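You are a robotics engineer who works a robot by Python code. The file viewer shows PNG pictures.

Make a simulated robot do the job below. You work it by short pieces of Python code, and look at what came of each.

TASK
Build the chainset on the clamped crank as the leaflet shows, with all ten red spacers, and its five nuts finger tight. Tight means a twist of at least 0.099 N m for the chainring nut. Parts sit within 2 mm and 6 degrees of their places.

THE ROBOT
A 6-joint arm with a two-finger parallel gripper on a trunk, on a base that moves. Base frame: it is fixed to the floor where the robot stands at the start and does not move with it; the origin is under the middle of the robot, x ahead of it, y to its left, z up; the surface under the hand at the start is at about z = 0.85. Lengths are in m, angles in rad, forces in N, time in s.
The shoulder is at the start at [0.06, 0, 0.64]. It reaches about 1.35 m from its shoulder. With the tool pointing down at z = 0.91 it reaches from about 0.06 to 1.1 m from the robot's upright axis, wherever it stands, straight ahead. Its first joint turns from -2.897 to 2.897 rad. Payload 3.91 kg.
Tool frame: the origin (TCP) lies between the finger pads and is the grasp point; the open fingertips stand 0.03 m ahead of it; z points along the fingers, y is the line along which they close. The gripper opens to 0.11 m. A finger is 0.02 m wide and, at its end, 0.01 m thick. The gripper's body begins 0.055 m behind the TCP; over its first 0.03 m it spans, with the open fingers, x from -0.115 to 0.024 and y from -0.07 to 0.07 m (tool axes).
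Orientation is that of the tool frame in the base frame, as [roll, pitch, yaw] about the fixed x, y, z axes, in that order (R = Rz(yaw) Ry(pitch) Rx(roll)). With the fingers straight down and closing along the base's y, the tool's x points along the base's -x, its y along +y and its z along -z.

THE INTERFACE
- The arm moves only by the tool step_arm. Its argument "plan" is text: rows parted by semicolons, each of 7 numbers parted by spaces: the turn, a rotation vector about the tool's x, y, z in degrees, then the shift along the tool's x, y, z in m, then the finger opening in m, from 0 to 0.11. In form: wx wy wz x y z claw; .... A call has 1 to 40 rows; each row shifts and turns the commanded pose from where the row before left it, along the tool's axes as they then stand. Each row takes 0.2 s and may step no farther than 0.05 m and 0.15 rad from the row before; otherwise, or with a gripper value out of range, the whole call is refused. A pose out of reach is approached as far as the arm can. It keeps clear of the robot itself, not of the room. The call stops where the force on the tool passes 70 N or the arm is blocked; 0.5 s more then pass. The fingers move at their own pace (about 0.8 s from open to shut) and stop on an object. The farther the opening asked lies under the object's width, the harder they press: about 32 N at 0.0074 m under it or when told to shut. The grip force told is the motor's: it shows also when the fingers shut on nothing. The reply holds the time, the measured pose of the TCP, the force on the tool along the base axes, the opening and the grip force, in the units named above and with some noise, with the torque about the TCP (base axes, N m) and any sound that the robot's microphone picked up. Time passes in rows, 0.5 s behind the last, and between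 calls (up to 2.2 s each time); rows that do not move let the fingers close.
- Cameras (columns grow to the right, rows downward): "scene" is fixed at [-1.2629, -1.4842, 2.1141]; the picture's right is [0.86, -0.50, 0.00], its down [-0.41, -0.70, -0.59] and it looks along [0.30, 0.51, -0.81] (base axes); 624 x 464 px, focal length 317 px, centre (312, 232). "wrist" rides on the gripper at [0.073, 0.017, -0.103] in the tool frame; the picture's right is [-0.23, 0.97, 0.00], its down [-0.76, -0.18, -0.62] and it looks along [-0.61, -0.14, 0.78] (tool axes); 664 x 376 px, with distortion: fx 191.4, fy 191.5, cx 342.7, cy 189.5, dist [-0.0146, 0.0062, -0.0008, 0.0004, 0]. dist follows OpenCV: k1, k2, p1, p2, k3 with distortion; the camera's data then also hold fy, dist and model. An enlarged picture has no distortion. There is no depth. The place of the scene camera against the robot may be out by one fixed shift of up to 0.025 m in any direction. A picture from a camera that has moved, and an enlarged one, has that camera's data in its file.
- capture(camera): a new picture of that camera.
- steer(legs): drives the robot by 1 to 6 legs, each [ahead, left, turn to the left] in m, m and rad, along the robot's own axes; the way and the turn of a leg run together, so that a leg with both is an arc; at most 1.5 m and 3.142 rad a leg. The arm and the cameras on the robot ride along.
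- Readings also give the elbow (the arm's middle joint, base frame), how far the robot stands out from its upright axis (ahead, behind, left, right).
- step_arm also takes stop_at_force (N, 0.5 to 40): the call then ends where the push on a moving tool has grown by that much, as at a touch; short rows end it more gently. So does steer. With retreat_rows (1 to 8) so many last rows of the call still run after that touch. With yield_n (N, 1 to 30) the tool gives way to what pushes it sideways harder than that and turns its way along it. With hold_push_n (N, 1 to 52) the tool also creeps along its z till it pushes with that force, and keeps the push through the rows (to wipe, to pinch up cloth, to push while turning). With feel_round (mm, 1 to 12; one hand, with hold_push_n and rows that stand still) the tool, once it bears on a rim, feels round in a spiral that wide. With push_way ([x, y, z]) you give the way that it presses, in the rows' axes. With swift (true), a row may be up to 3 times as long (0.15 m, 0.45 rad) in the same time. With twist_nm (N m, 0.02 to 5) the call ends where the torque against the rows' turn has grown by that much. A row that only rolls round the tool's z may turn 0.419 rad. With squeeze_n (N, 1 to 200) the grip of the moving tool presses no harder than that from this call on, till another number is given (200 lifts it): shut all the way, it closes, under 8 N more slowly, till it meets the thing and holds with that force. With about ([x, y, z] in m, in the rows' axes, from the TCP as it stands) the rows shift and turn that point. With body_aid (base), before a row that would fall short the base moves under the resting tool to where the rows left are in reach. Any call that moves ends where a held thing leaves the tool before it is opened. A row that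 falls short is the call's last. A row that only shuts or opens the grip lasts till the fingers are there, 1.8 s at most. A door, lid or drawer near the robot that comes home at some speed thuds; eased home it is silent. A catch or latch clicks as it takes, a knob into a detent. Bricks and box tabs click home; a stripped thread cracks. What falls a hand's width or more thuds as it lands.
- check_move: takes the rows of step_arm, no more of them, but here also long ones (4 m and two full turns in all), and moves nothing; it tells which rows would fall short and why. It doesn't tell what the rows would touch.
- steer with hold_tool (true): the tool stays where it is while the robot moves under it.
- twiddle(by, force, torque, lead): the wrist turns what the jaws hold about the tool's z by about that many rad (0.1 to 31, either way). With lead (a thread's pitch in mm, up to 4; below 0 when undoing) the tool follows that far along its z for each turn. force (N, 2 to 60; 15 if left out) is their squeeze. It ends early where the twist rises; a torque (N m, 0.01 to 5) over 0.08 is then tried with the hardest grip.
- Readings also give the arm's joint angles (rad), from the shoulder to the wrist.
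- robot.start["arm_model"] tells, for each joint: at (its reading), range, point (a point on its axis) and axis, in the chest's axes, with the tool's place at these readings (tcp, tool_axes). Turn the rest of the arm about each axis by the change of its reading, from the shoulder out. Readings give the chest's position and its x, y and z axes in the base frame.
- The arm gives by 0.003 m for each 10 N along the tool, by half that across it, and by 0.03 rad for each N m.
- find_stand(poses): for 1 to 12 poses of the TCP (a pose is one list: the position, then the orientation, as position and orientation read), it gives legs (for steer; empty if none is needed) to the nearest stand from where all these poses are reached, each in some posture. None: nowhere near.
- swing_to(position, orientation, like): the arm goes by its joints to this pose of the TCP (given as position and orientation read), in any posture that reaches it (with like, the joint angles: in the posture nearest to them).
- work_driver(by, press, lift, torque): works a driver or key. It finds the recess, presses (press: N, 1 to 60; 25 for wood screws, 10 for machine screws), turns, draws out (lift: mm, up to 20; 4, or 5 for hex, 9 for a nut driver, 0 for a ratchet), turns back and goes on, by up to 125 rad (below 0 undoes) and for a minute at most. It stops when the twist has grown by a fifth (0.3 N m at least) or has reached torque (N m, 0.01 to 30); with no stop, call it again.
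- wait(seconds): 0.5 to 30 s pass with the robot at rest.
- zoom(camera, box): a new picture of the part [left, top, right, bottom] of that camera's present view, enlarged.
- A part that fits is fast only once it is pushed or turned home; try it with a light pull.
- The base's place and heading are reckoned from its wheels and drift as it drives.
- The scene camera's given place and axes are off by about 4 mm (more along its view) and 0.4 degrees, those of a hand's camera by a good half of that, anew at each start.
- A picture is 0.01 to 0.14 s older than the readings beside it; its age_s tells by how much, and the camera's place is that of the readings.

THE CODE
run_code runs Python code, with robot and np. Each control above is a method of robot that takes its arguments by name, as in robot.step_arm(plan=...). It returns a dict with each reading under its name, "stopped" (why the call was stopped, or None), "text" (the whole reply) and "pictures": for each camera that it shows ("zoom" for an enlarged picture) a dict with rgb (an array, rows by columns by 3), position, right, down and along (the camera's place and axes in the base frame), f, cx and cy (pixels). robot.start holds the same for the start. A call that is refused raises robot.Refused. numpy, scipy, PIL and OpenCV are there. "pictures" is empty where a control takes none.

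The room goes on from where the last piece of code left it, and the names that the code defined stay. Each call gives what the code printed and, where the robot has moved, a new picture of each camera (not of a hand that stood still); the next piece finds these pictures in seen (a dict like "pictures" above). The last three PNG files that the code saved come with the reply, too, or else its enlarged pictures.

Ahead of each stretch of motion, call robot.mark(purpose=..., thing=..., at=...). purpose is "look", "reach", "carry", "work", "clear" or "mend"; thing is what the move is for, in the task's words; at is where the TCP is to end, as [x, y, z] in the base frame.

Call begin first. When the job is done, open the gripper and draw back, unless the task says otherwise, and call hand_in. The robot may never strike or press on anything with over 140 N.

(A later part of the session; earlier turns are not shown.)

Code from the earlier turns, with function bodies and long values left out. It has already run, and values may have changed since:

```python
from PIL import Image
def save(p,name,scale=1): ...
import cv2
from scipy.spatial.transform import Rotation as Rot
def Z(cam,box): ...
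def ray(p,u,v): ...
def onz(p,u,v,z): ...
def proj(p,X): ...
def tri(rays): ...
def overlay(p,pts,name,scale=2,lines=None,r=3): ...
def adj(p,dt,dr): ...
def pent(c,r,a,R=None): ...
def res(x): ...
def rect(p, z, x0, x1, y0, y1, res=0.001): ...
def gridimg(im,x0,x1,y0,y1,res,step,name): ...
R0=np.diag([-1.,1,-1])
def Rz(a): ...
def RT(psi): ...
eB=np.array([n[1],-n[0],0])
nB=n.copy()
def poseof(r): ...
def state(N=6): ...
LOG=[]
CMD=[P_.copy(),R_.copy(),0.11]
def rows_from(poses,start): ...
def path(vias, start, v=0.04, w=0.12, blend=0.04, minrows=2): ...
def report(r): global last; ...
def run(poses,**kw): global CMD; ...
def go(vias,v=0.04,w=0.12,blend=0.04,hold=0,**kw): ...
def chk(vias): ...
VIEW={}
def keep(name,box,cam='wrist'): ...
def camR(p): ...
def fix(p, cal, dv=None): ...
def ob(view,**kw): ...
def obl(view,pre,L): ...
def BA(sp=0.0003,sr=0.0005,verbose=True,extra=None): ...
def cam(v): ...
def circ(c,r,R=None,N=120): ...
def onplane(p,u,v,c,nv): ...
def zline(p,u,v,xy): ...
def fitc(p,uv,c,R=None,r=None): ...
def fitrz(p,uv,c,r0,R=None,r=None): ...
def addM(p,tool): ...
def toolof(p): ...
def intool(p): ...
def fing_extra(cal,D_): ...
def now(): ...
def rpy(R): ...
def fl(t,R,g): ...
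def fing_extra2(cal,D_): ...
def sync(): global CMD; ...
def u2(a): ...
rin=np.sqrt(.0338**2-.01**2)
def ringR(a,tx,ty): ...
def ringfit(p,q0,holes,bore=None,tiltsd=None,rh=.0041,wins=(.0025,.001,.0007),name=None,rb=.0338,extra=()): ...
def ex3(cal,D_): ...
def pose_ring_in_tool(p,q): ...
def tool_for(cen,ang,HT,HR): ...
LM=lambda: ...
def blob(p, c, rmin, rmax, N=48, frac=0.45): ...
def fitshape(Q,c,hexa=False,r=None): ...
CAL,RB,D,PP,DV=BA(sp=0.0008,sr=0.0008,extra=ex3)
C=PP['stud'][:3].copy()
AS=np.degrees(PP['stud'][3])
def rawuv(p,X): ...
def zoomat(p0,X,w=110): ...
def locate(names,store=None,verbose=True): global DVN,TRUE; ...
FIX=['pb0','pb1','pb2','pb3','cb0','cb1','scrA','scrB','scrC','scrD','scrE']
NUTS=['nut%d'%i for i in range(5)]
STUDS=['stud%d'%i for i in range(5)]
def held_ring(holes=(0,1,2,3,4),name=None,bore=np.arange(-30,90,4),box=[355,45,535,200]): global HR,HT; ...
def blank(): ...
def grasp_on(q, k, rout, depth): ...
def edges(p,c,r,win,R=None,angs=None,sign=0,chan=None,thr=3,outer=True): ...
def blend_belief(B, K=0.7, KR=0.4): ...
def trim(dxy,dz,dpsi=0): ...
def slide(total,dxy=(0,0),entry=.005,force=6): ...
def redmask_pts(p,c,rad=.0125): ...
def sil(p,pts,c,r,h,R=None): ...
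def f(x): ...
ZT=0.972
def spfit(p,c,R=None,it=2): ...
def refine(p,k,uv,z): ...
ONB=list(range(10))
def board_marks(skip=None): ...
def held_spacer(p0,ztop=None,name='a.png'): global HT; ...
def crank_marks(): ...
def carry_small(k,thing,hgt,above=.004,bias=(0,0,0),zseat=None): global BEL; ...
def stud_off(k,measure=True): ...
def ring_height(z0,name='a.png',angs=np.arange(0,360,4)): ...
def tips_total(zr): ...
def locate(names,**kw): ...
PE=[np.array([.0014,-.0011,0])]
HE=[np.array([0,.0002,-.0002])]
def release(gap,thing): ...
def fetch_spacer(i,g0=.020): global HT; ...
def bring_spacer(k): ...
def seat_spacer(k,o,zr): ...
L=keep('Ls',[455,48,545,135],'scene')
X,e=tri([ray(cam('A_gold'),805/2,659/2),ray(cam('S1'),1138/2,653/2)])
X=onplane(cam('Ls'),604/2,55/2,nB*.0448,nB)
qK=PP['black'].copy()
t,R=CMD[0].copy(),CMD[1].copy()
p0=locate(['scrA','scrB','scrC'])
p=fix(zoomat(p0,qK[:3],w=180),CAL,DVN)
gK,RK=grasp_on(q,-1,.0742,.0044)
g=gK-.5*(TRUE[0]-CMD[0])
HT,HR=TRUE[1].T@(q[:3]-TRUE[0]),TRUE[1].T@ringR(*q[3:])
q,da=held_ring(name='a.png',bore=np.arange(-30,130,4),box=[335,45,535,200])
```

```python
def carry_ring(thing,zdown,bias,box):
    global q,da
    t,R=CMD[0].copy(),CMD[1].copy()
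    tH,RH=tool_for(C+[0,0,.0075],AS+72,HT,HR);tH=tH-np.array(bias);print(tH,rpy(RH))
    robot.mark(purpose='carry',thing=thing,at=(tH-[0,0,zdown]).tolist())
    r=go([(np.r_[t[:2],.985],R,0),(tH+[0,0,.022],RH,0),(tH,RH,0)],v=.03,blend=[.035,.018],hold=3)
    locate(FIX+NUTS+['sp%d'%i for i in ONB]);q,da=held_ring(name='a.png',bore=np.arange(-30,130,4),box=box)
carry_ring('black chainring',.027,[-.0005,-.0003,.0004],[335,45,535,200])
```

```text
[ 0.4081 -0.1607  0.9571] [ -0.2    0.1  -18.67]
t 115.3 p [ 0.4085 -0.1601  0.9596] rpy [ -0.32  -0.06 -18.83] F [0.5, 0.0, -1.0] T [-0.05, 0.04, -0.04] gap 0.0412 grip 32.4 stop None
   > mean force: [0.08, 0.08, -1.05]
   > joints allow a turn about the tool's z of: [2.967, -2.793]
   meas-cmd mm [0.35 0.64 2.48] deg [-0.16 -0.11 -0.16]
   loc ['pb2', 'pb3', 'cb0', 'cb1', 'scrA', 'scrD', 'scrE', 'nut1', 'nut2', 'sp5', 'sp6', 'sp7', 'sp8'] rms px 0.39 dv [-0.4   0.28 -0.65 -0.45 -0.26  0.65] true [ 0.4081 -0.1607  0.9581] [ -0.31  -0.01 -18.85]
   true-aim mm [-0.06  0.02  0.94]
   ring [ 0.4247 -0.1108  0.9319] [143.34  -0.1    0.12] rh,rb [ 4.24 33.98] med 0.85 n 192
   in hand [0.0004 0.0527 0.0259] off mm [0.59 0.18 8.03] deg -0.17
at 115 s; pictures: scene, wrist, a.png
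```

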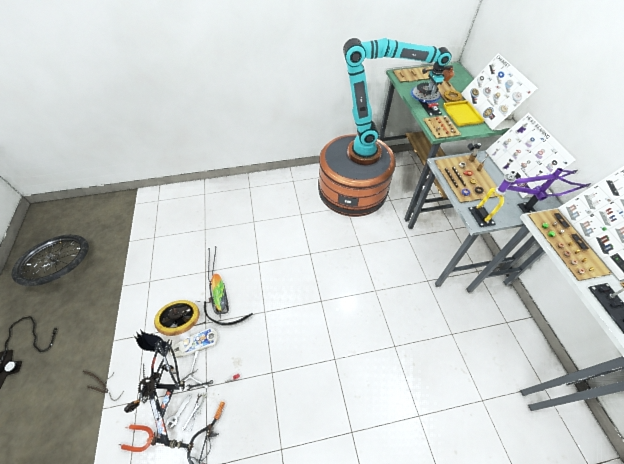

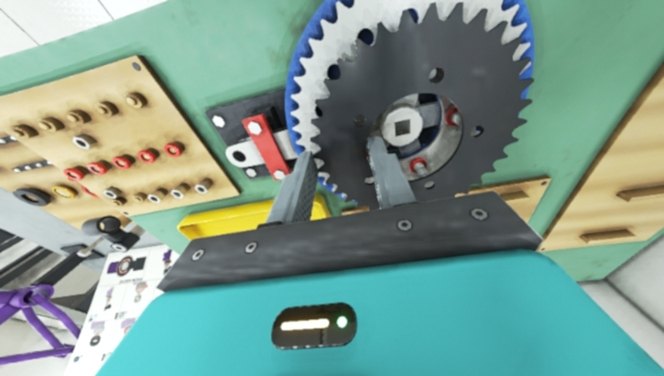

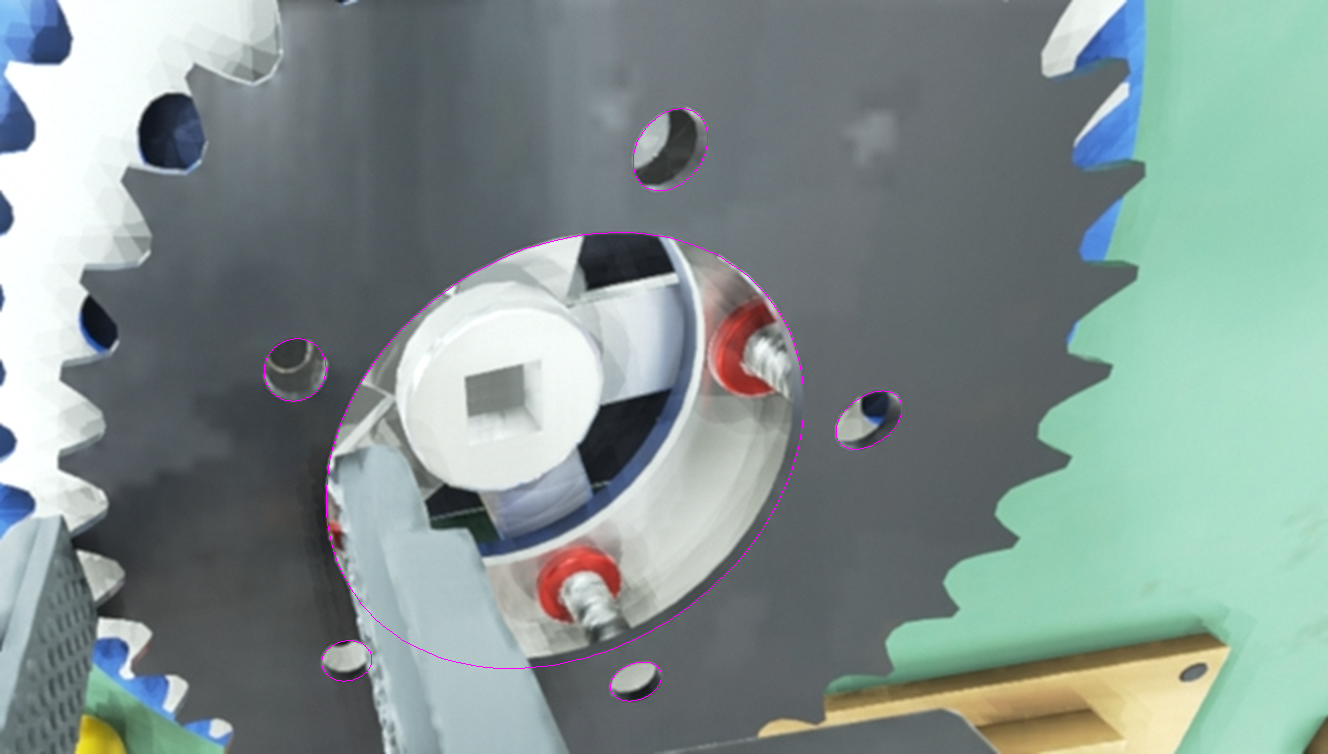

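```python
o=q[:3]-C
r=slide(o[2]+.0188+.0002,-.5*o[:2],entry=.008,force=7)
if r['stopped']:print('stopped')
locate(FIX+NUTS+STUDS);print('ring top rel tips',((TRUE[0]+TRUE[1]@HT)-C)*1000)
save(keep('L',[320,45,550,200]),'a.png',1)
```

```text
t 119.1 p [ 0.409  -0.1594  0.9308] rpy [ -0.26   0.06 -18.71] F [-1.5, -1.8, 2.1] T [-0.01, 0.02, 0.01] gap 0.0412 grip 32.3 stop None
   > mean force: [-1.3, -1.67, 2.71]
   > joints allow a turn about the tool's z of: [2.967, -2.793]
   meas-cmd mm [1.14 1.43 0.72] deg [-0.07 -0.02 -0.04]
   loc ['pb2', 'pb3', 'cb0', 'cb1', 'scrA', 'scrD', 'scrE', 'stud0', 'stud1', 'stud2', 'stud3', 'stud4'] rms px 0.51 dv [-0.07 -0.19 -0.84  1.15 -0.57 -1.97] true [ 0.4082 -0.1609  0.9315] [ -0.18   0.07 -18.7 ]
   true-aim mm [ 0.31 -0.02  1.44]
ring top rel tips [  0.5116   0.1586 -18.3804]
at 119 s; pictures: scene, wrist, a.png
```

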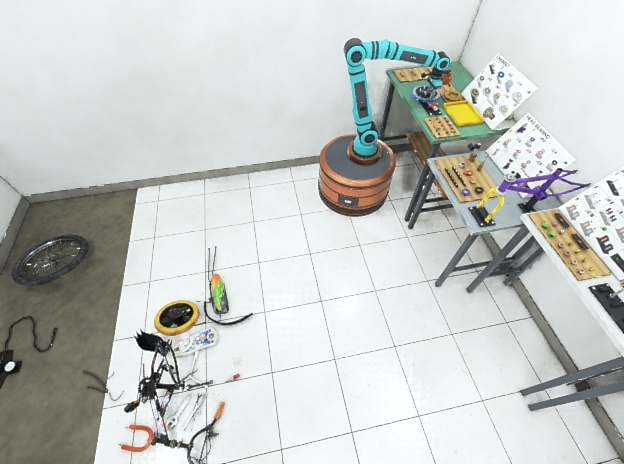

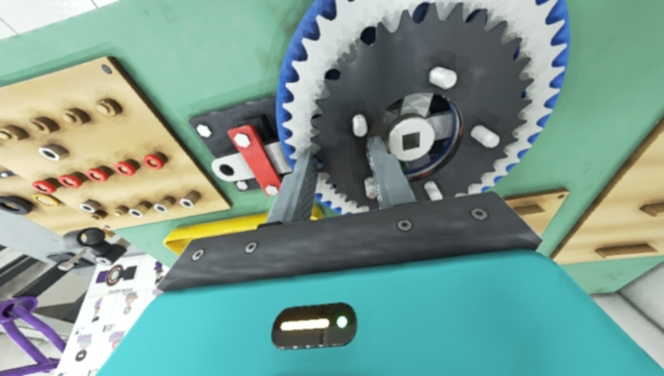

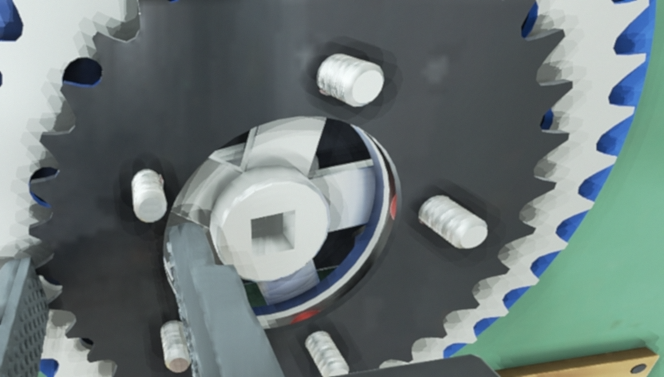

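```python
PE[:]=[np.array([.0012,-.0006,.0007])]*2;HE[:]=[np.array([-.0002,0,.0007])]*2
r=release(.047,'black chainring');fetch_spacer(5,g0=.047);o=bring_spacer(2)
c=ring_height(C[2]-.0186,name='c.png')
```

```text
t 120.5 p [ 0.4091 -0.1589  0.9308] rpy [ -0.26   0.17 -18.66] F [0.9, -0.7, -0.2] T [0.01, -0.01, -0.02] gap 0.047 grip 0.0 stop None
   > mean force: [-0.87, -0.71, 0.54]
   > joints allow a turn about the tool's z of: [2.967, -2.793]
   meas-cmd mm [1.24 1.93 0.72] deg [-0.04  0.09  0.02]
t 123.2 p [ 0.3303 -0.3356  0.8943] rpy [ -0.03  -0.11 -18.66] F [0.1, 0.2, -0.5] T [-0.01, 0.01, 0.0] gap 0.023 grip 0.0 stop None
   > mean force: [-0.1, -0.22, -0.5]
   > joints allow a turn about the tool's z of: [3.491, -2.443]
   meas-cmd mm [ 1.44 -0.61  0.  ] deg [-0.07 -0.1  -0.16]
   loc ['pb2', 'pb3', 'cb0', 'scrE', 'sp7', 'sp8', 'sp9'] rms px 0.69 dv [ 0.57  0.26  0.04 -0.65 -0.15  1.44] true [ 0.3293 -0.3361  0.895 ] [  0.06  -0.07 -18.65]
   true-aim mm [ 0.45 -1.13  0.72]
   grasp error mm [-0.75 -0.53  0.02]
t 123.8 p [ 0.3304 -0.3357  0.8943] rpy [  0.09   0.06 -18.54] F [-0.5, -0.4, 0.1] T [-0.02, 0.01, -0.01] gap 0.0148 grip 31.8 stop None
   > mean force: [-0.05, 0.05, -0.09]
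   > joints allow a turn about the tool's z of: [3.491, -2.443]
   meas-cmd mm [ 1.54 -0.71  0.  ] deg [ 0.1   0.03 -0.04]
   loc ['pb2', 'pb3', 'cb0', 'scrE', 'sp7', 'sp8', 'sp9'] rms px 0.72 dv [ 1.08 -0.08  0.06  0.35 -0.73  0.73] true [ 0.3294 -0.3362  0.895 ] [  0.05   0.19 -18.6 ]
   true-aim mm [ 0.56 -1.19  0.71]
   in hand [-0.59 -0.3  26.21] fit 0.49
t 126.5 p [ 0.3908 -0.1351  0.9584] rpy [  0.09   0.06 -18.54] F [0.1, 0.0, -0.4] T [0.0, -0.03, 0.03] gap 0.0148 grip 32.5 stop None
   > mean force: [-0.35, -0.17, -0.29]
   > joints allow a turn about the tool's z of: [2.967, -2.793]
   meas-cmd mm [2.01 0.68 1.09] deg [ 0.1   0.03 -0.04]
   loc ['stud0', 'stud1', 'stud4', 'pb2', 'pb3', 'cb0', 'cb1', 'scrA', 'scrE'] rms px 0.2 dv [ 0.97 -0.31 -0.12  0.41 -1.48 -0.95] true [ 0.39   -0.1362  0.9584] [  0.08   0.06 -18.6 ]
   true-aim mm [ 1.25 -0.47  1.07]
   in hand [-0.68 -0.05 26.21] fit 0.55
   OFF mm [ 1.51 -0.45  8.37]
   ring top rel tips mm [  0.     0.18 -17.75] med 0.05 65
at 127 s; pictures: scene, wrist, b.png, a.png, c.png
```

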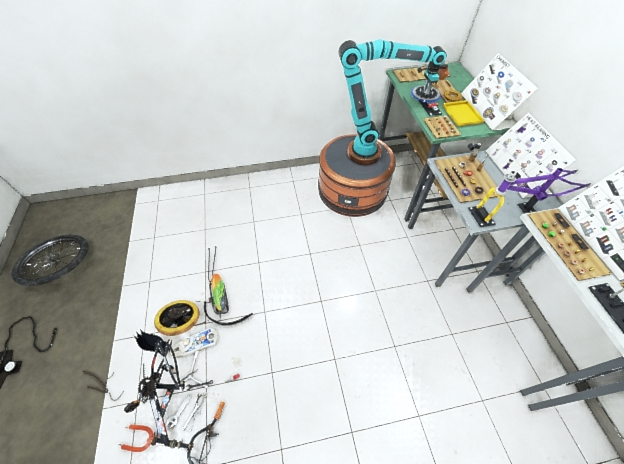

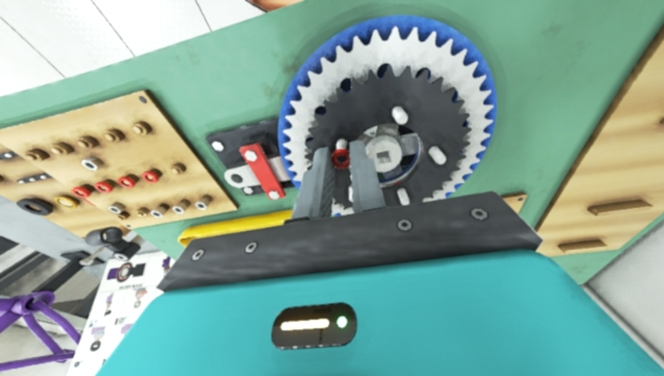

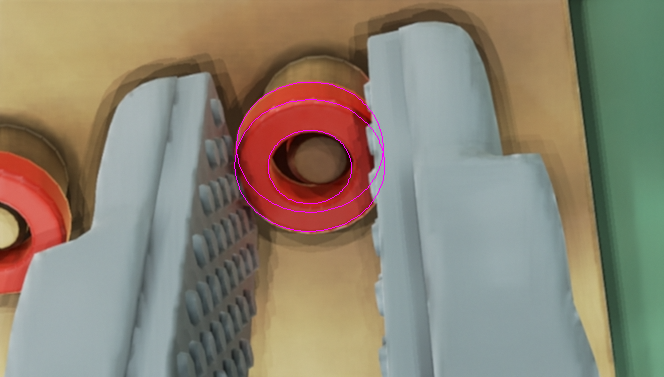

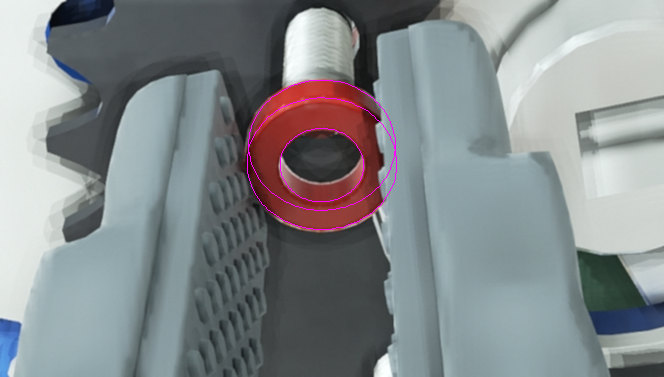

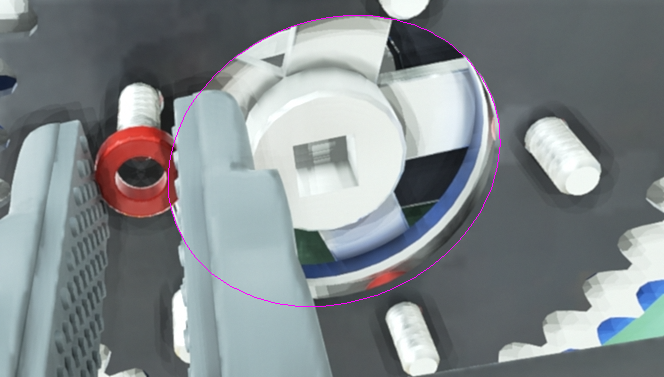

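```python
ZR=C[2]-.0183
r=seat_spacer(2,o,ZR)
r=release(.020,'red spacer');fetch_spacer(6);o=bring_spacer(3);r=seat_spacer(3,o,ZR)
```

```text
t 127.4 p [ 0.3898 -0.1352  0.9569] rpy [  0.02   0.06 -18.54] F [0.3, 0.1, 0.0] T [-0.01, 0.0, -0.03] gap 0.0148 grip 32.0 stop None
   > mean force: [-0.19, -0.22, 0.02]
   > joints allow a turn about the tool's z of: [2.967, -2.793]
   meas-cmd mm [1.91 0.31 1.49] deg [ 0.04  0.05 -0.04]
   loc ['stud0', 'stud1', 'pb2', 'pb3', 'cb0', 'cb1', 'scrA', 'scrE'] rms px 0.23 dv [-0.91  0.45  1.07 -0.14 -0.83  0.44] true [ 0.3888 -0.1358  0.9564] [  0.05   0.04 -18.61]
   true-aim mm [ 0.88 -0.34  1.  ]
   OFF mm [ 0.25 -0.07  6.4 ]
t 130.4 p [ 0.3886 -0.1333  0.9373] rpy [  0.09   0.06 -18.48] F [0.9, 1.4, 2.6] T [0.02, -0.03, 0.04] gap 0.0148 grip 32.2 stop None
   > mean force: [0.81, 0.27, 1.53]
   > joints allow a turn about the tool's z of: [2.967, -2.793]
   meas-cmd mm [0.84 2.17 1.97] deg [0.1  0.03 0.02]
   loc ['stud0', 'stud1', 'stud2', 'pb2', 'pb3', 'cb0', 'cb1', 'scrA', 'scrE'] rms px 0.27 dv [-0.05  0.07  0.88 -0.46 -0.98 -0.08] true [ 0.3887 -0.1354  0.9364] [  0.07  -0.03 -18.57]
   true-aim mm [0.92 0.09 1.07]
   spacer over ring mm 0.67
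t 131.0 p [ 0.3881 -0.1338  0.9373] rpy [ -0.03   0.06 -18.48] F [0.4, -0.5, 3.5] T [-0.02, -0.02, -0.03] gap 0.0194 grip 0.1 stop None
   > mean force: [0.53, 0.34, 2.49]
   > joints allow a turn about the tool's z of: [2.967, -2.793]
   meas-cmd mm [0.34 1.67 1.97] deg [-0.01  0.07  0.02]
t 134.1 p [ 0.3204 -0.3683  0.8953] rpy [ -0.02   0.34 -18.66] F [-0.2, 0.7, -0.5] T [0.06, 0.01, -0.02] gap 0.023 grip 0.0 stop None
   > mean force: [0.37, -0.11, -0.01]
   > joints allow a turn about the tool's z of: [3.491, -2.269]
   meas-cmd mm [2.63 0.53 1.01] deg [ 0.09  0.33 -0.16]
   loc ['pb2', 'pb3', 'cb0', 'scrE', 'sp8', 'sp9'] rms px 0.93 dv [ 0.65  0.68 -0.25 -0.31  0.69 -0.48] true [ 0.3196 -0.3692  0.8942] [ -0.05   0.18 -18.72]
   true-aim mm [ 1.79 -0.39 -0.07]
   grasp error mm [ 0.84  0.39 -0.77]
t 134.7 p [ 0.3198 -0.369   0.8962] rpy [ -0.02   0.34 -18.66] F [0.1, 0.6, 0.3] T [0.02, 0.01, 0.03] gap 0.0148 grip 32.0 stop None
   > mean force: [0.16, 0.01, 0.29]
   > joints allow a turn about the tool's z of: [3.491, -2.269]
   meas-cmd mm [ 2.03 -0.17  1.91] deg [ 0.09  0.33 -0.16]
   loc ['pb2', 'pb3', 'cb0', 'scrE', 'sp9'] rms px 1.06 dv [ 1.11  0.35  0.05 -0.84 -0.1   0.99] true [ 0.3197 -0.3694  0.895 ] [ -0.01   0.34 -18.71]
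   true-aim mm [ 1.9  -0.55  0.72]
   in hand [ 0.03 -0.26 26.22] fit 0.5
t 137.6 p [ 0.4382 -0.1519  0.9577] rpy [ -0.02   0.34 -18.66] F [0.0, -0.3, 0.2] T [0.03, 0.0, -0.01] gap 0.0148 grip 31.8 stop None
   > mean force: [0.14, -0.25, -0.12]
   > joints allow a turn about the tool's z of: [2.967, -2.793]
   meas-cmd mm [ 1.36 -0.04  0.5 ] deg [ 0.09  0.33 -0.16]
   loc ['stud0', 'stud1', 'stud2', 'stud4', 'pb2', 'pb3', 'cb0', 'cb1', 'scrA', 'scrE'] rms px 0.18 dv [ 1.14  0.61 -0.83  0.07 -1.89  1.76] true [ 0.4372 -0.1523  0.9571] [ -0.01   0.31 -18.72]
   true-aim mm [ 0.41 -0.49 -0.12]
   in hand [-0.05 -0.13 26.22] fit 0.59
   OFF mm [ 0.07 -0.32  7.05]
t 140.6 p [ 0.4391 -0.1523  0.9369] rpy [ -0.02   0.34 -18.66] F [0.4, 0.1, 0.5] T [0.04, 0.0, 0.0] gap 0.0148 grip 32.0 stop None
   > mean force: [-0.15, -0.13, 0.12]
   > joints allow a turn about the tool's z of: [2.967, -2.793]
   meas-cmd mm [ 2.3  -0.6   0.45] deg [ 0.09  0.33 -0.16]
   loc ['stud0', 'stud1', 'stud2', 'stud3', 'stud4', 'pb2', 'pb3', 'cb0', 'cb1', 'scrA', 'scrE'] rms px 0.77 dv [-0.02 -0.32 -0.11 -0.15 -2.54  0.19] true [ 0.4376 -0.1527  0.937 ] [ -0.04   0.27 -18.72]
   true-aim mm [ 0.84 -0.95  0.51]
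   spacer over ring mm 1.21
at 141 s; pictures: scene, wrist, b.png, a.png
```

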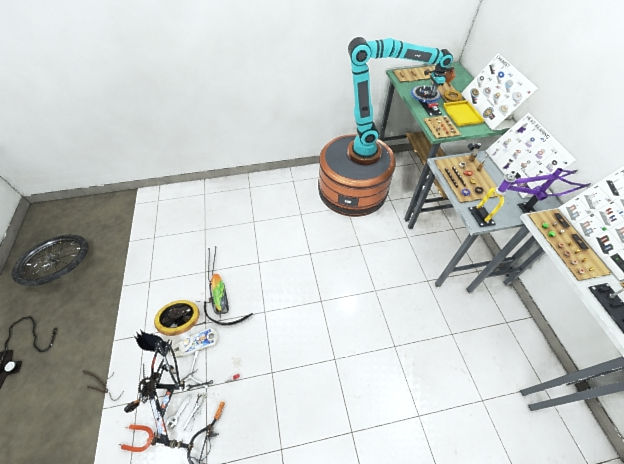

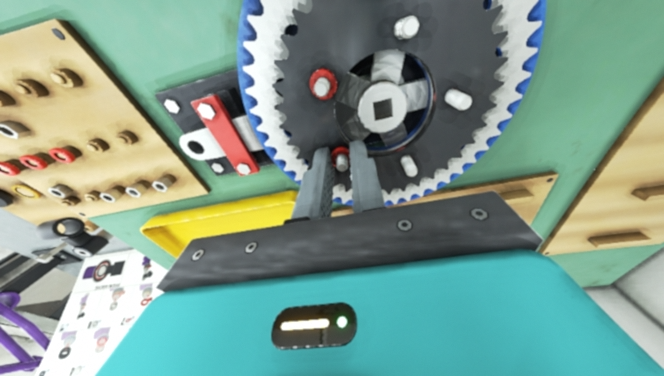

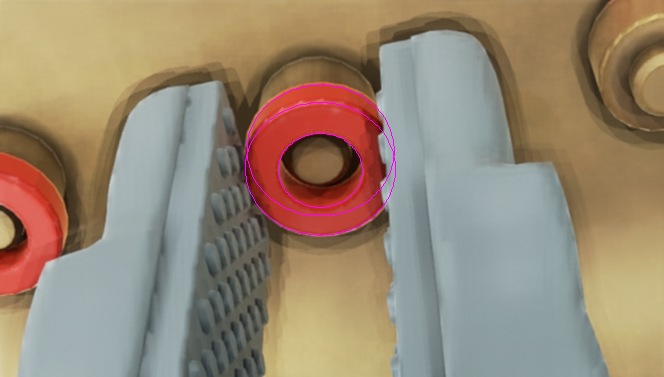

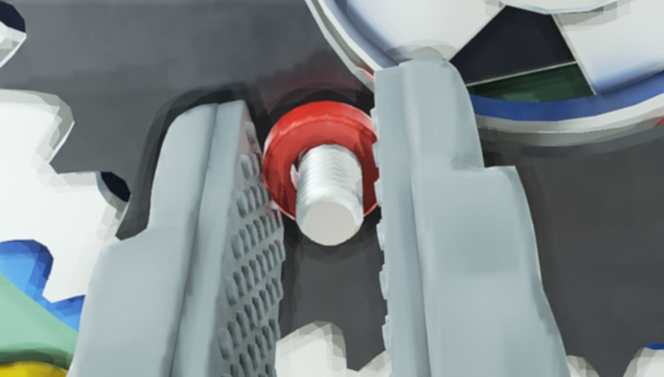

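```python
HE.append(np.array([0,0,.0006]))
r=release(.020,'red spacer');fetch_spacer(7);o=bring_spacer(1);r=seat_spacer(1,o,ZR)
r=release(.020,'red spacer');fetch_spacer(8);o=bring_spacer(4);r=seat_spacer(4,o,ZR)
```

```text
t 141.2 p [ 0.439  -0.1519  0.9369] rpy [ -0.15  -0.06 -18.71] F [0.6, 0.2, -0.1] T [0.03, 0.02, 0.0] gap 0.0199 grip 0.1 stop None
   > mean force: [0.37, -0.05, -0.13]
   > joints allow a turn about the tool's z of: [2.967, -2.793]
   meas-cmd mm [ 2.2  -0.2   0.45] deg [-0.16 -0.01 -0.21]
t 144.7 p [ 0.309  -0.406   0.8934] rpy [  0.15   0.29 -18.71] F [1.0, -0.3, -0.8] T [-0.05, 0.0, 0.0] gap 0.0229 grip 0.0 stop None
   > mean force: [0.59, -0.01, 0.17]
   > joints allow a turn about the tool's z of: [3.665, -2.269]
   meas-cmd mm [ 2.8  -3.   -1.15] deg [ 0.23  0.22 -0.21]
   loc ['pb2', 'pb3', 'nut3', 'sp9'] rms px 0.71 dv [ 0.2  -0.31  0.55 -0.36 -0.96  0.42] true [ 0.3073 -0.4054  0.8933] [  0.13   0.22 -18.69]
   true-aim mm [ 1.06 -2.44 -1.22]
   grasp error mm [-0.08 -1.73 -1.67]
t 145.8 p [ 0.3073 -0.4049  0.8953] rpy [  0.09   0.06 -18.6 ] F [0.5, 0.3, -1.2] T [0.02, 0.01, 0.01] gap 0.015 grip 32.3 stop None
   > mean force: [0.05, 0.22, -0.19]
   > joints allow a turn about the tool's z of: [3.665, -2.269]
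   meas-cmd mm [ 1.1  -3.28 -0.58] deg [ 0.1   0.03 -0.1 ]
   loc ['pb2', 'pb3'] rms px 0.73 dv [ 0.86  0.32  0.32 -0.12 -0.89  0.86] true [ 0.3073 -0.4035  0.8952] [  0.01  -0.05 -18.67]
   true-aim mm [ 1.13 -1.84 -0.7 ]
   in hand [-0.28 -0.08 26.38] fit 0.59
t 149.3 p [ 0.3898 -0.0851  0.9591] rpy [ -0.03   0.06 -18.6 ] F [-0.2, 0.3, -0.2] T [-0.02, 0.02, 0.0] gap 0.015 grip 32.0 stop None
   > mean force: [0.49, -0.42, 0.01]
   > joints allow a turn about the tool's z of: [2.793, -2.967]
   meas-cmd mm [ 1.03 -0.09  1.39] deg [-0.01  0.07 -0.1 ]
   loc ['stud0', 'stud2', 'pb2', 'pb3', 'cb0', 'cb1', 'scrE'] rms px 0.26 dv [ 0.05  0.23  0.17 -1.68 -0.29  1.33] true [ 0.3897 -0.0863  0.9586] [  0.05  -0.03 -18.76]
   true-aim mm [ 0.88 -1.25  0.89]
   in hand [-0.39 -0.06 26.38] fit 0.56
   OFF mm [ 0.45 -0.95  8.37]
t 152.7 p [ 0.3917 -0.0836  0.9361] rpy [ -0.03  -0.06 -18.6 ] F [0.6, 0.5, 0.0] T [0.0, 0.0, 0.01] gap 0.015 grip 32.2 stop None
   > mean force: [-0.21, 0.18, -0.04]
   > joints allow a turn about the tool's z of: [2.793, -2.967]
   meas-cmd mm [3.15 0.94 0.66] deg [-0.05 -0.04 -0.1 ]
   loc ['stud0', 'stud1', 'stud2', 'pb2', 'pb3', 'cb0', 'cb1', 'scrE'] rms px 0.27 dv [ 0.51  0.08  1.73 -0.95 -0.66  0.24] true [ 0.3898 -0.0851  0.9369] [  0.02  -0.05 -18.71]
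   true-aim mm [ 1.29 -0.59  1.44]
   spacer over ring mm 0.97
t 153.5 p [ 0.3912 -0.0839  0.9357] rpy [ -0.03   0.06 -18.6 ] F [0.4, -0.3, 0.3] T [0.02, 0.02, 0.01] gap 0.0197 grip 0.1 stop None
   > mean force: [0.01, -0.14, 0.71]
   > joints allow a turn about the tool's z of: [2.793, -2.967]
   meas-cmd mm [2.65 0.64 0.26] deg [-0.01  0.07 -0.1 ]
t 157.2 p [ 0.2979 -0.4373  0.8975] rpy [ -0.09   0.17 -18.54] F [-1.7, 0.0, 0.8] T [0.0, 0.05, -0.01] gap 0.0227 grip 0.0 stop None
   > mean force: [-0.08, -0.43, -0.1]
   > joints allow a turn about the tool's z of: [3.665, -2.269]
   meas-cmd mm [ 3.05 -0.7   2.31] deg [-0.03  0.19 -0.04]
   loc ['pb2', 'pb3'] rms px 0.62 dv [-0.57  0.03 -1.23 -0.39 -0.54  0.99] true [ 0.2968 -0.4382  0.8963] [ -0.03   0.12 -18.51]
   true-aim mm [ 1.95 -1.55  1.14]
   grasp error mm [ 0.85 -0.23  1.33]
t 158.3 p [ 0.2971 -0.4386  0.8951] rpy [  0.02   0.29 -18.54] F [-0.2, -0.5, -0.7] T [0.02, 0.0, -0.01] gap 0.0146 grip 32.2 stop None
   > mean force: [0.08, -0.1, 0.27]
   > joints allow a turn about the tool's z of: [3.665, -2.269]
   meas-cmd mm [ 2.25 -2.    0.97] deg [ 0.11  0.26 -0.04]
   loc ['pb2', 'pb3'] rms px 0.8 dv [-0.7   0.95 -0.58 -0.24 -0.73  1.52] true [ 0.2974 -0.4378  0.8948] [  0.01   0.27 -18.58]
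   true-aim mm [ 2.54 -1.24  0.64]
   in hand [ 0.83 -0.21 25.98] fit 0.55
t 162.0 p [ 0.4707 -0.1135  0.9574] rpy [  0.03   0.23 -18.48] F [-0.3, 0.1, -0.4] T [0.02, 0.01, 0.01] gap 0.0146 grip 32.1 stop None
   > mean force: [0.59, 0.32, -0.23]
   > joints allow a turn about the tool's z of: [2.967, -2.967]
   meas-cmd mm [ 3.19 -2.45  0.05] deg [0.1  0.21 0.02]
   loc ['stud0', 'stud1', 'stud2', 'stud3', 'pb2', 'pb3', 'cb0', 'cb1', 'scrA', 'scrE'] rms px 0.31 dv [ 0.82  0.68  0.15  0.47 -0.86  0.77] true [ 0.4692 -0.1139  0.9579] [ -0.01   0.25 -18.61]
   true-aim mm [ 1.69 -2.86  0.59]
   in hand [ 0.68 -0.05 25.98] fit 0.65
   OFF mm [ 1.29 -2.29  8.13]
t 162.9 p [ 0.47   -0.1125  0.9559] rpy [  0.03   0.29 -18.54] F [0.5, -0.3, -0.2] T [-0.02, -0.01, -0.04] gap 0.0146 grip 32.1 stop None
   > mean force: [-0.01, -0.35, -0.14]
   > joints allow a turn about the tool's z of: [2.967, -2.967]
   meas-cmd mm [ 3.26 -2.82  0.25] deg [ 0.12  0.26 -0.04]
   loc ['stud0', 'stud2', 'stud3', 'pb2', 'pb3', 'cb0', 'cb1', 'scrA', 'scrE'] rms px 0.35 dv [-0.67  0.19  0.63 -0.27 -0.99  0.74] true [ 0.4679 -0.1122  0.956 ] [ -0.01   0.27 -18.62]
   true-aim mm [ 1.13 -2.51  0.34]
   OFF mm [-0.05 -0.56  6.18]
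t 165.7 p [ 0.4693 -0.111   0.9379] rpy [  0.03   0.29 -18.54] F [-0.2, 0.0, 0.2] T [0.0, -0.02, 0.01] gap 0.0146 grip 31.9 stop None
   > mean force: [-0.41, 0.12, -0.03]
   > joints allow a turn about the tool's z of: [2.793, -2.967]
   meas-cmd mm [ 2.54 -1.6   1.92] deg [ 0.12  0.26 -0.04]
   loc ['stud0', 'stud1', 'stud2', 'stud3', 'stud4', 'pb2', 'pb3', 'cb0', 'cb1', 'scrA'] rms px 0.35 dv [ 0.05 -0.32  0.97 -1.74  0.07 -0.51] true [ 0.4682 -0.1112  0.9374] [ -0.02   0.28 -18.62]
   true-aim mm [ 1.41 -1.79  1.43]
   spacer over ring mm 1.92
at 166 s; pictures: scene, wrist, b.png, a.png
```

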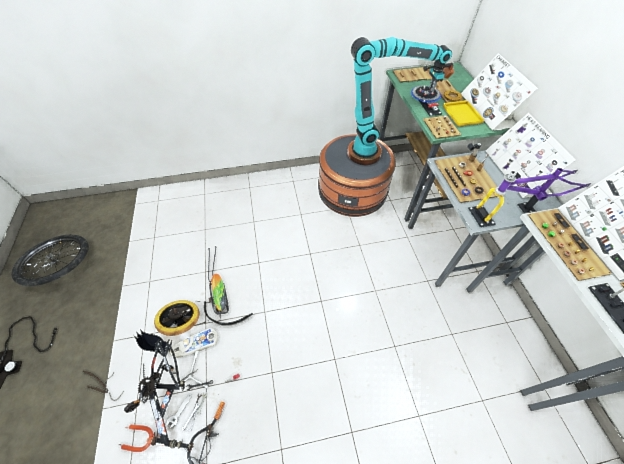

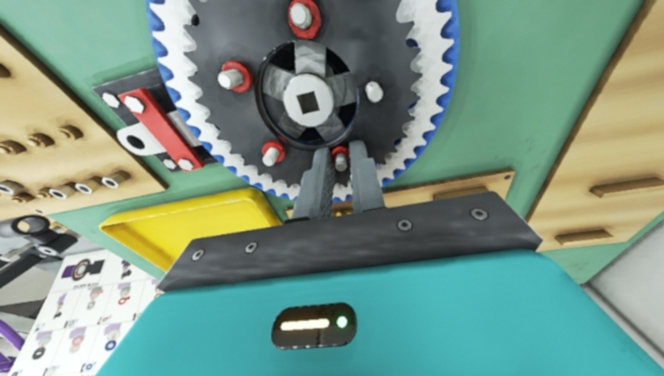

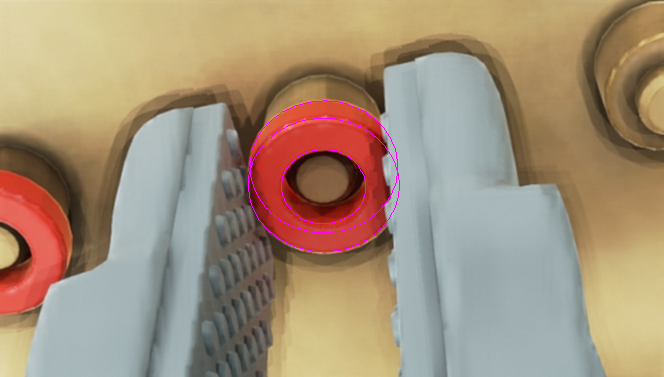

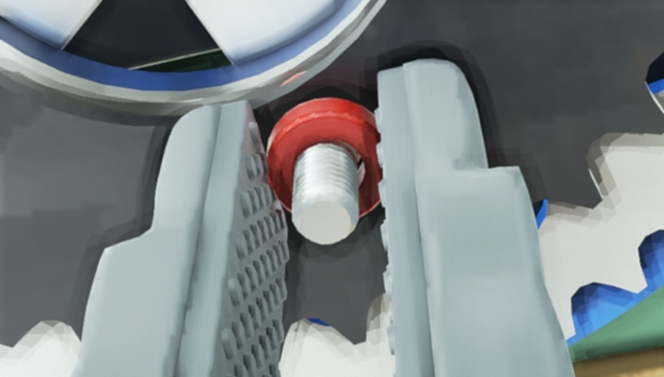

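```python
print(LOG[-1]['robot x, y, heading'],LOG[-1]['chest position'])
HE[:]=[np.array([.001,-.0017,.0007])]*2;PE[:]=[np.array([.002,-.002,.0005])]*2
r=release(.020,'red spacer');fetch_spacer(9);o=bring_spacer(0);r=seat_spacer(0,o,ZR)
```

```text
[0.0002, -0.0013, 0.0] [0.0615, -0.0002, 0.6392]
t 166.3 p [ 0.4694 -0.1107  0.9379] rpy [  0.03   0.29 -18.54] F [-0.9, -0.4, 0.3] T [-0.02, 0.0, 0.02] gap 0.0199 grip 0.1 stop None
   > mean force: [-0.07, 0.46, 0.3]
   > joints allow a turn about the tool's z of: [2.793, -2.967]
   meas-cmd mm [ 2.64 -1.3   1.92] deg [ 0.12  0.26 -0.04]
t 170.7 p [ 0.2867 -0.4704  0.8943] rpy [  0.03   0.23 -18.54] F [-0.8, 0.0, -0.8] T [0.01, -0.02, -0.01] gap 0.023 grip 0.1 stop None
   > mean force: [0.38, 0.14, 0.03]
   > joints allow a turn about the tool's z of: [3.665, -2.094]
   meas-cmd mm [ 4.16 -0.58 -0.2 ] deg [ 0.1   0.21 -0.04]
   loc ['pb3'] rms px 0.01 dv [ 0.11  0.05  0.2   0.04 -0.06 -0.01] true [ 0.2853 -0.4708  0.8945] [  0.01   0.21 -18.69]
   true-aim mm [ 2.78 -0.98  0.03]
   grasp error mm [ 0.78  1.02 -0.47]
t 171.3 p [ 0.2866 -0.4706  0.8955] rpy [  0.03   0.29 -18.54] F [-0.6, -0.2, 0.9] T [0.0, -0.01, 0.01] gap 0.0149 grip 32.2 stop None
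   > mean force: [-0.01, 0.01, 0.39]
   > joints allow a turn about the tool's z of: [3.665, -2.094]
   meas-cmd mm [ 4.06 -0.78  1.  ] deg [ 0.12  0.26 -0.04]
   loc [] rms px None dv [0. 0. 0. 0. 0. 0.] true [ 0.2851 -0.4721  0.8938] [ -0.01   0.28 -18.73]
   true-aim mm [ 2.51 -2.27 -0.65]
   in hand [ 0.79  0.05 25.05] fit 0.66
t 175.4 p [ 0.4412 -0.071   0.9563] rpy [  0.03   0.29 -18.54] F [-0.1, -0.6, 0.1] T [-0.05, 0.02, 0.0] gap 0.0149 grip 31.7 stop None
   > mean force: [0.2, 0.13, -0.37]
   > joints allow a turn about the tool's z of: [2.793, -3.142]
   meas-cmd mm [ 3.65 -2.23  0.09] deg [ 0.12  0.26 -0.04]
   loc ['stud1', 'stud2', 'stud3', 'pb2', 'pb3', 'cb0', 'cb1', 'scrE'] rms px 0.31 dv [ 0.18  0.22 -0.85 -0.4  -1.07  0.92] true [ 0.439  -0.0717  0.9561] [ -0.07   0.26 -18.64]
   true-aim mm [ 1.45 -2.9  -0.07]
   in hand [ 0.56  0.18 25.05] fit 0.47
   OFF mm [ 0.55 -1.26  7.23]
t 176.3 p [ 0.4401 -0.0696  0.9566] rpy [ -0.03   0.23 -18.54] F [0.0, 0.4, -0.7] T [-0.01, 0.01, 0.02] gap 0.0149 grip 32.3 stop None
   > mean force: [-0.4, 0.06, 0.09]
   > joints allow a turn about the tool's z of: [2.793, -3.142]
   meas-cmd mm [ 2.88 -1.59  1.38] deg [ 0.04  0.23 -0.04]
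   loc ['stud1', 'stud2', 'stud3', 'pb2', 'pb3', 'cb0', 'cb1', 'scrE'] rms px 0.28 dv [-0.21  0.47  0.83 -1.04 -0.03 -0.56] true [ 0.4384 -0.0704  0.9552] [ -0.07   0.25 -18.61]
   true-aim mm [ 1.22 -2.39  0.  ]
   OFF mm [-0.01  0.    6.32]
t 179.1 p [ 0.4387 -0.0698  0.9373] rpy [ -0.03   0.23 -18.54] F [-0.4, -1.4, -0.1] T [-0.05, 0.02, -0.04] gap 0.0149 grip 32.6 stop None
   > mean force: [-0.14, -1.71, 0.23]
   > joints allow a turn about the tool's z of: [2.793, -3.142]
   meas-cmd mm [ 1.48 -1.79  0.98] deg [ 0.04  0.23 -0.04]
   loc ['stud0', 'stud1', 'stud2', 'stud3', 'pb2', 'pb3', 'cb0', 'cb1', 'scrE'] rms px 0.37 dv [-0.48 -0.94  0.49  0.96  0.13 -0.7 ] true [ 0.4384 -0.0696  0.9373] [ -0.16   0.18 -18.64]
   true-aim mm [ 1.18 -1.54  0.99]
   spacer over ring mm 2.74
at 179 s; pictures: scene, wrist, b.png, a.png
```

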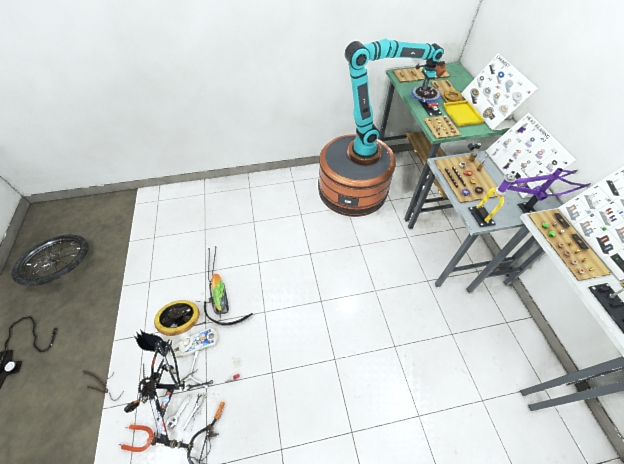

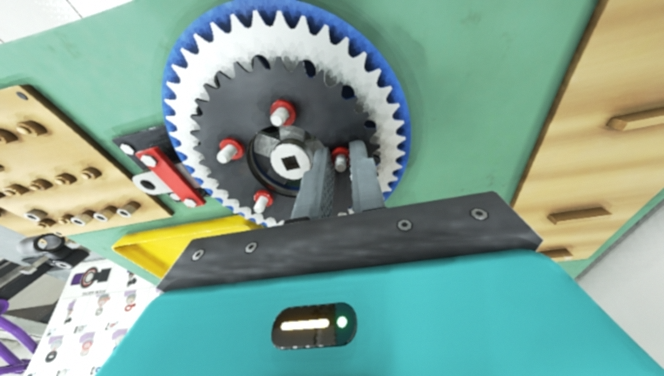

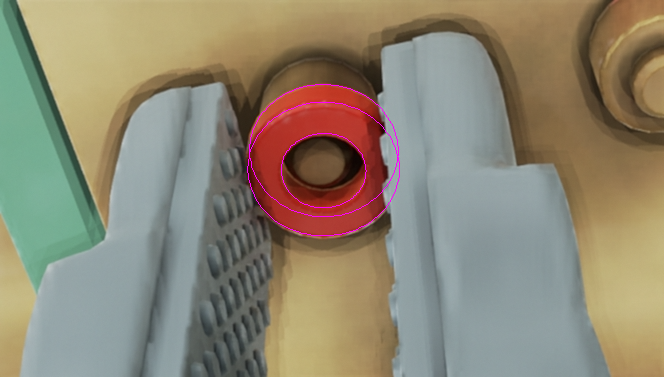

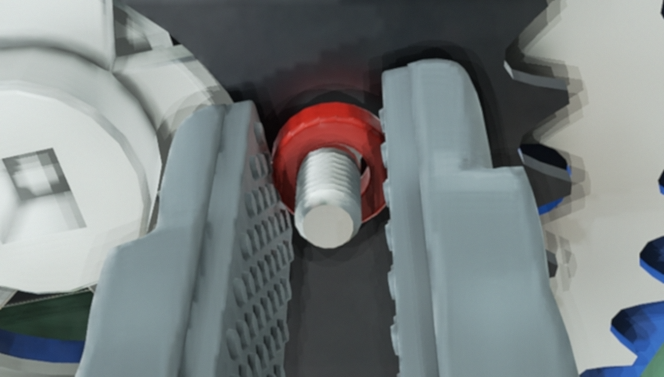

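```python
for z in(.86,.875):
    for u,v in[(140,30),(220,350),(305,700)]:
        X=onz(cam('A_gold'),u/2,v/2,z);print(z,round(X@eB,4),round(X@nB,4))
print('cam n',cam('A_gold')['position']@nB,'gold',PP['gold'][:3]@eB,PP['gold'][:3]@nB)
for z in(.87,.875,.88):
    X=onz(cam('K_left'),250/2,490/2,z);print(z,X@nB)
```

```text
0.86 0.5378 -0.0688
0.86 0.6044 -0.0689
0.86 0.6995 -0.0698
0.875 0.5324 -0.0671
0.875 0.5958 -0.0673
0.875 0.6864 -0.0681
cam n -0.03458370653892537 gold 0.6322719313441277 0.008902163494214271
0.87 -0.07148517015245215
0.875 -0.06421778833591593
0.88 -0.05695040651937969
at 179 s; pictures: none, as the robot has not moved
```

```python
CMD[0]=CMD[0]+np.array([.0011,-.002,.0005]);CMD[1]=Rot.from_rotvec(np.radians([0,.15,-.1])).as_matrix()@CMD[1]
r=release(.020,'red spacer')
def grasp_far(q,k,rout,depth):
    Rr=ringR(*q[3:])@Rz(72*k);return q[:3]+Rr[:,0]*(rin+rout)/2+Rr[:,2]*(.03-depth),Rr@Rz(-90)@R0
qG=PP['gold'].copy();qG[4:]=0;gG,RG=grasp_far(qG,-1,.0643,.0044);print(gG,rpy(RG))
t,R=CMD[0].copy(),CMD[1].copy()
robot.mark(purpose='reach',thing='gold chainring',at=gG.tolist())
r=go([(np.r_[t[:2],ZT+.005],R,.020),(np.r_[gG[:2],.96],RG,.044),(gG+[0,0,.014],RG,.044)],v=.035,blend=[.02,.03],hold=2)
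p0=locate(['scrA','scrB','scrC'])
BX=[185,60,385,220];p=Z('wrist',BX);p['cam']='wrist';q=ringfit(fix(p,CAL,DVN),qG,[0,1,2,4],bore=np.arange(-30,170,4),name='a.png',tiltsd=.002)
```

```text
t 180.1 p [ 0.4388 -0.0693  0.9373] rpy [ -0.03   0.29 -18.54] F [-0.6, 0.0, -0.8] T [-0.01, 0.02, 0.03] gap 0.0197 grip 0.1 stop None
   > mean force: [0.12, -0.57, 0.12]
   > joints allow a turn about the tool's z of: [2.793, -3.142]
   meas-cmd mm [0.48 0.71 0.48] deg [0.06 0.13 0.06]
[ 0.6164 -0.1508  0.8997] [  0.    0.  -18.6]
t 182.9 p [ 0.6167 -0.1515  0.9149] rpy [ -0.03   0.06 -18.48] F [-0.1, 0.4, 1.0] T [0.03, -0.01, 0.01] gap 0.0436 grip 0.1 stop None
   > mean force: [0.24, -0.19, -0.3]
   > joints allow a turn about the tool's z of: [2.967, -2.967]
   meas-cmd mm [ 0.31 -0.66  1.18] deg [-0.01  0.07  0.11]
   loc ['scrB'] rms px 0.09 dv [ 0.9  -1.1   0.37 -0.11 -0.25 -0.39] true [ 0.6154 -0.1508  0.9149] [ -0.18   0.11 -18.73]
   true-aim mm [-0.95  0.07  1.17]
   ring [ 0.6011 -0.1963  0.8744] [143.51  -0.06  -0.06] rh,rb [ 4.04 33.81] med 0.39 n 172
at 183 s; pictures: scene, wrist, a.png
```

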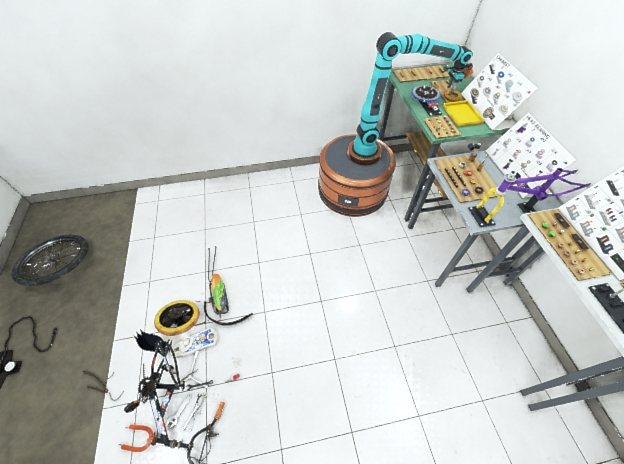

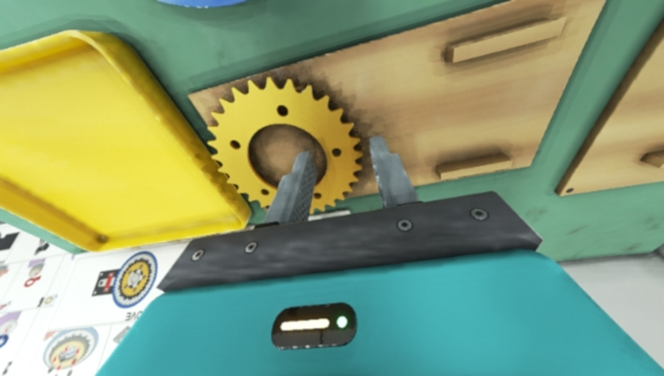

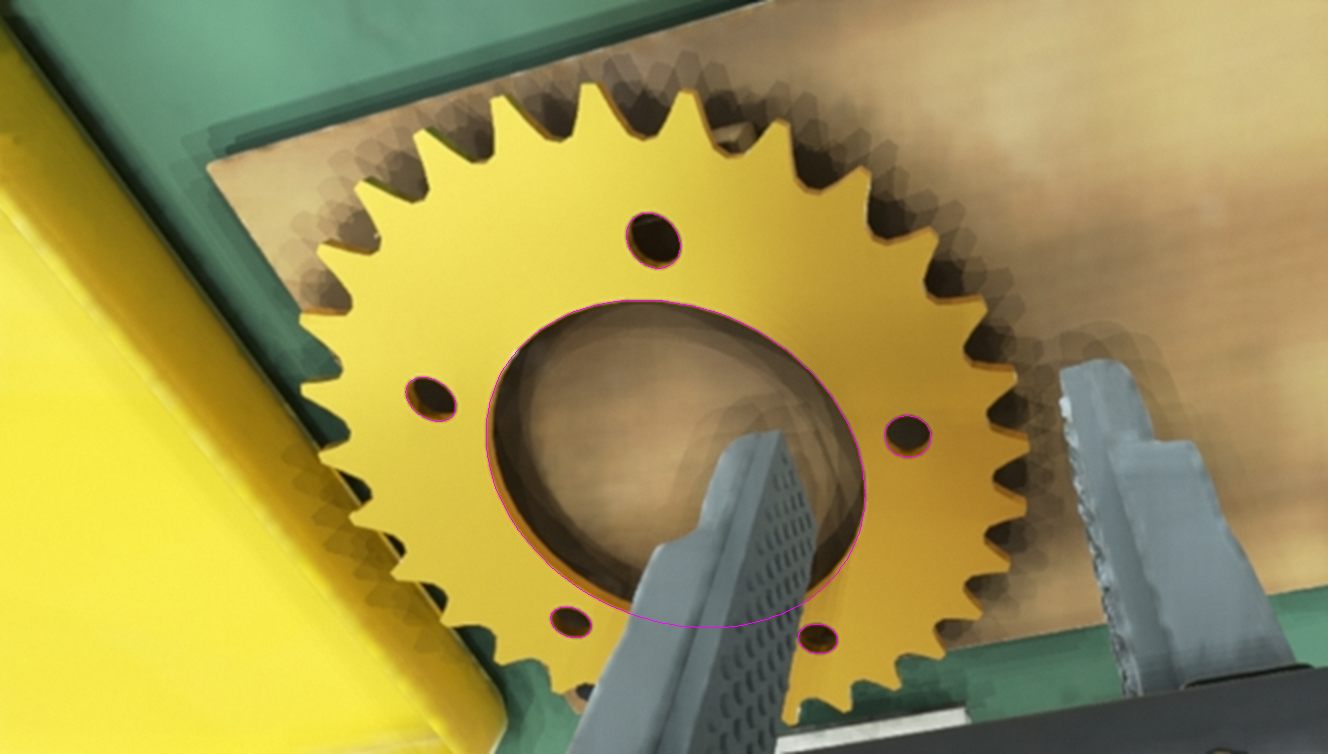

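```python
q[4:]=0;gG,RG=grasp_far(q,-1,.0643,.0044);g=gG-.6*(TRUE[0]-CMD[0])
r=run(path([(g,RG,.040)],CMD,v=.006)+[(g,RG,.040),(g,RG,0),(g,RG,0)])
locate(['scrA','scrB']);HT,HR=TRUE[1].T@(q[:3]-TRUE[0]),TRUE[1].T@ringR(*q[3:]);q,da=held_ring(holes=(0,1,2,4),name='b.png',bore=np.arange(-90,170,4),box=BX);print(rpy(R0@HR@R0))
assert .030<r['finger_gap']<.034 and .024<HT[2]<.0275
t,R=CMD[0].copy(),CMD[1].copy()
tH,RH=tool_for(C+[0,0,.0075],AS+72,HT,HR);tH=tH-np.array([-.0003,0,.0005]);print(tH,rpy(RH))
robot.mark(purpose='carry',thing='gold chainring',at=(tH-[0,0,.019]).tolist())
r=go([(np.r_[t[:2],.985],R,0),(tH+[0,0,.022],RH,0),(tH,RH,0)],v=.03,blend=[.035,.018],hold=3)
locate(FIX+NUTS);q,da=held_ring(holes=(0,1,2,4),name='a.png',bore=np.arange(-90,170,4),box=BX)
```

```text
t 185.0 p [ 0.6176 -0.1493  0.8997] rpy [ -0.32  -0.17 -18.02] F [0.5, -1.2, -0.6] T [0.04, -0.03, 0.01] gap 0.0309 grip 31.1 stop None
   > mean force: [-0.13, 0.3, -0.16]
   > joints allow a turn about the tool's z of: [2.967, -2.967]
   meas-cmd mm [0.66 1.25 0.44] deg [-0.36 -0.06  0.47]
   loc ['scrB'] rms px 0.01 dv [-0.09  0.15  0.01  0.03  0.01  0.06] true [ 0.6168 -0.1498  0.8995] [ -0.17  -0.17 -18.25]
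   true-aim mm [-0.17  0.72  0.21]
   ring [ 0.6016 -0.1952  0.874 ] [143.94   0.03  -0.  ] rh,rb [ 4.07 33.84] med 0.39 n 187
   in hand [ 0.0002 -0.0477  0.0256] off mm [177.48 -84.19 -49.79] deg 0.44
[ -0.14  -0.23 162.18]
[ 0.4399 -0.0657  0.9562] [ -0.21  -0.18 -18.68]
t 188.4 p [ 0.4412 -0.0636  0.9586] rpy [ -0.09  -0.29 -18.6 ] F [0.0, -0.2, 0.7] T [-0.02, 0.01, 0.03] gap 0.0309 grip 31.8 stop None
   > mean force: [-0.28, 0.32, -0.37]
   > joints allow a turn about the tool's z of: [2.793, -3.142]
   meas-cmd mm [1.27 2.14 2.36] deg [ 0.07 -0.14  0.08]
   loc ['pb2', 'pb3', 'cb0', 'cb1', 'scrA', 'scrD', 'scrE', 'nut0', 'nut2', 'nut3'] rms px 0.37 dv [-0.92 -0.3  -0.27  0.86 -1.74 -0.62] true [ 0.4397 -0.0643  0.9577] [ -0.24  -0.34 -18.65]
   true-aim mm [-0.22  1.39  1.5 ]
   ring [ 0.4244 -0.1097  0.9322] [143.53  -0.15  -0.12] rh,rb [ 4.09 33.91] med 0.5 n 187
   in hand [ 0.0002 -0.0478  0.0257] off mm [0.22 1.26 8.37] deg 0.03
at 188 s; pictures: scene, wrist, b.png, a.png
```

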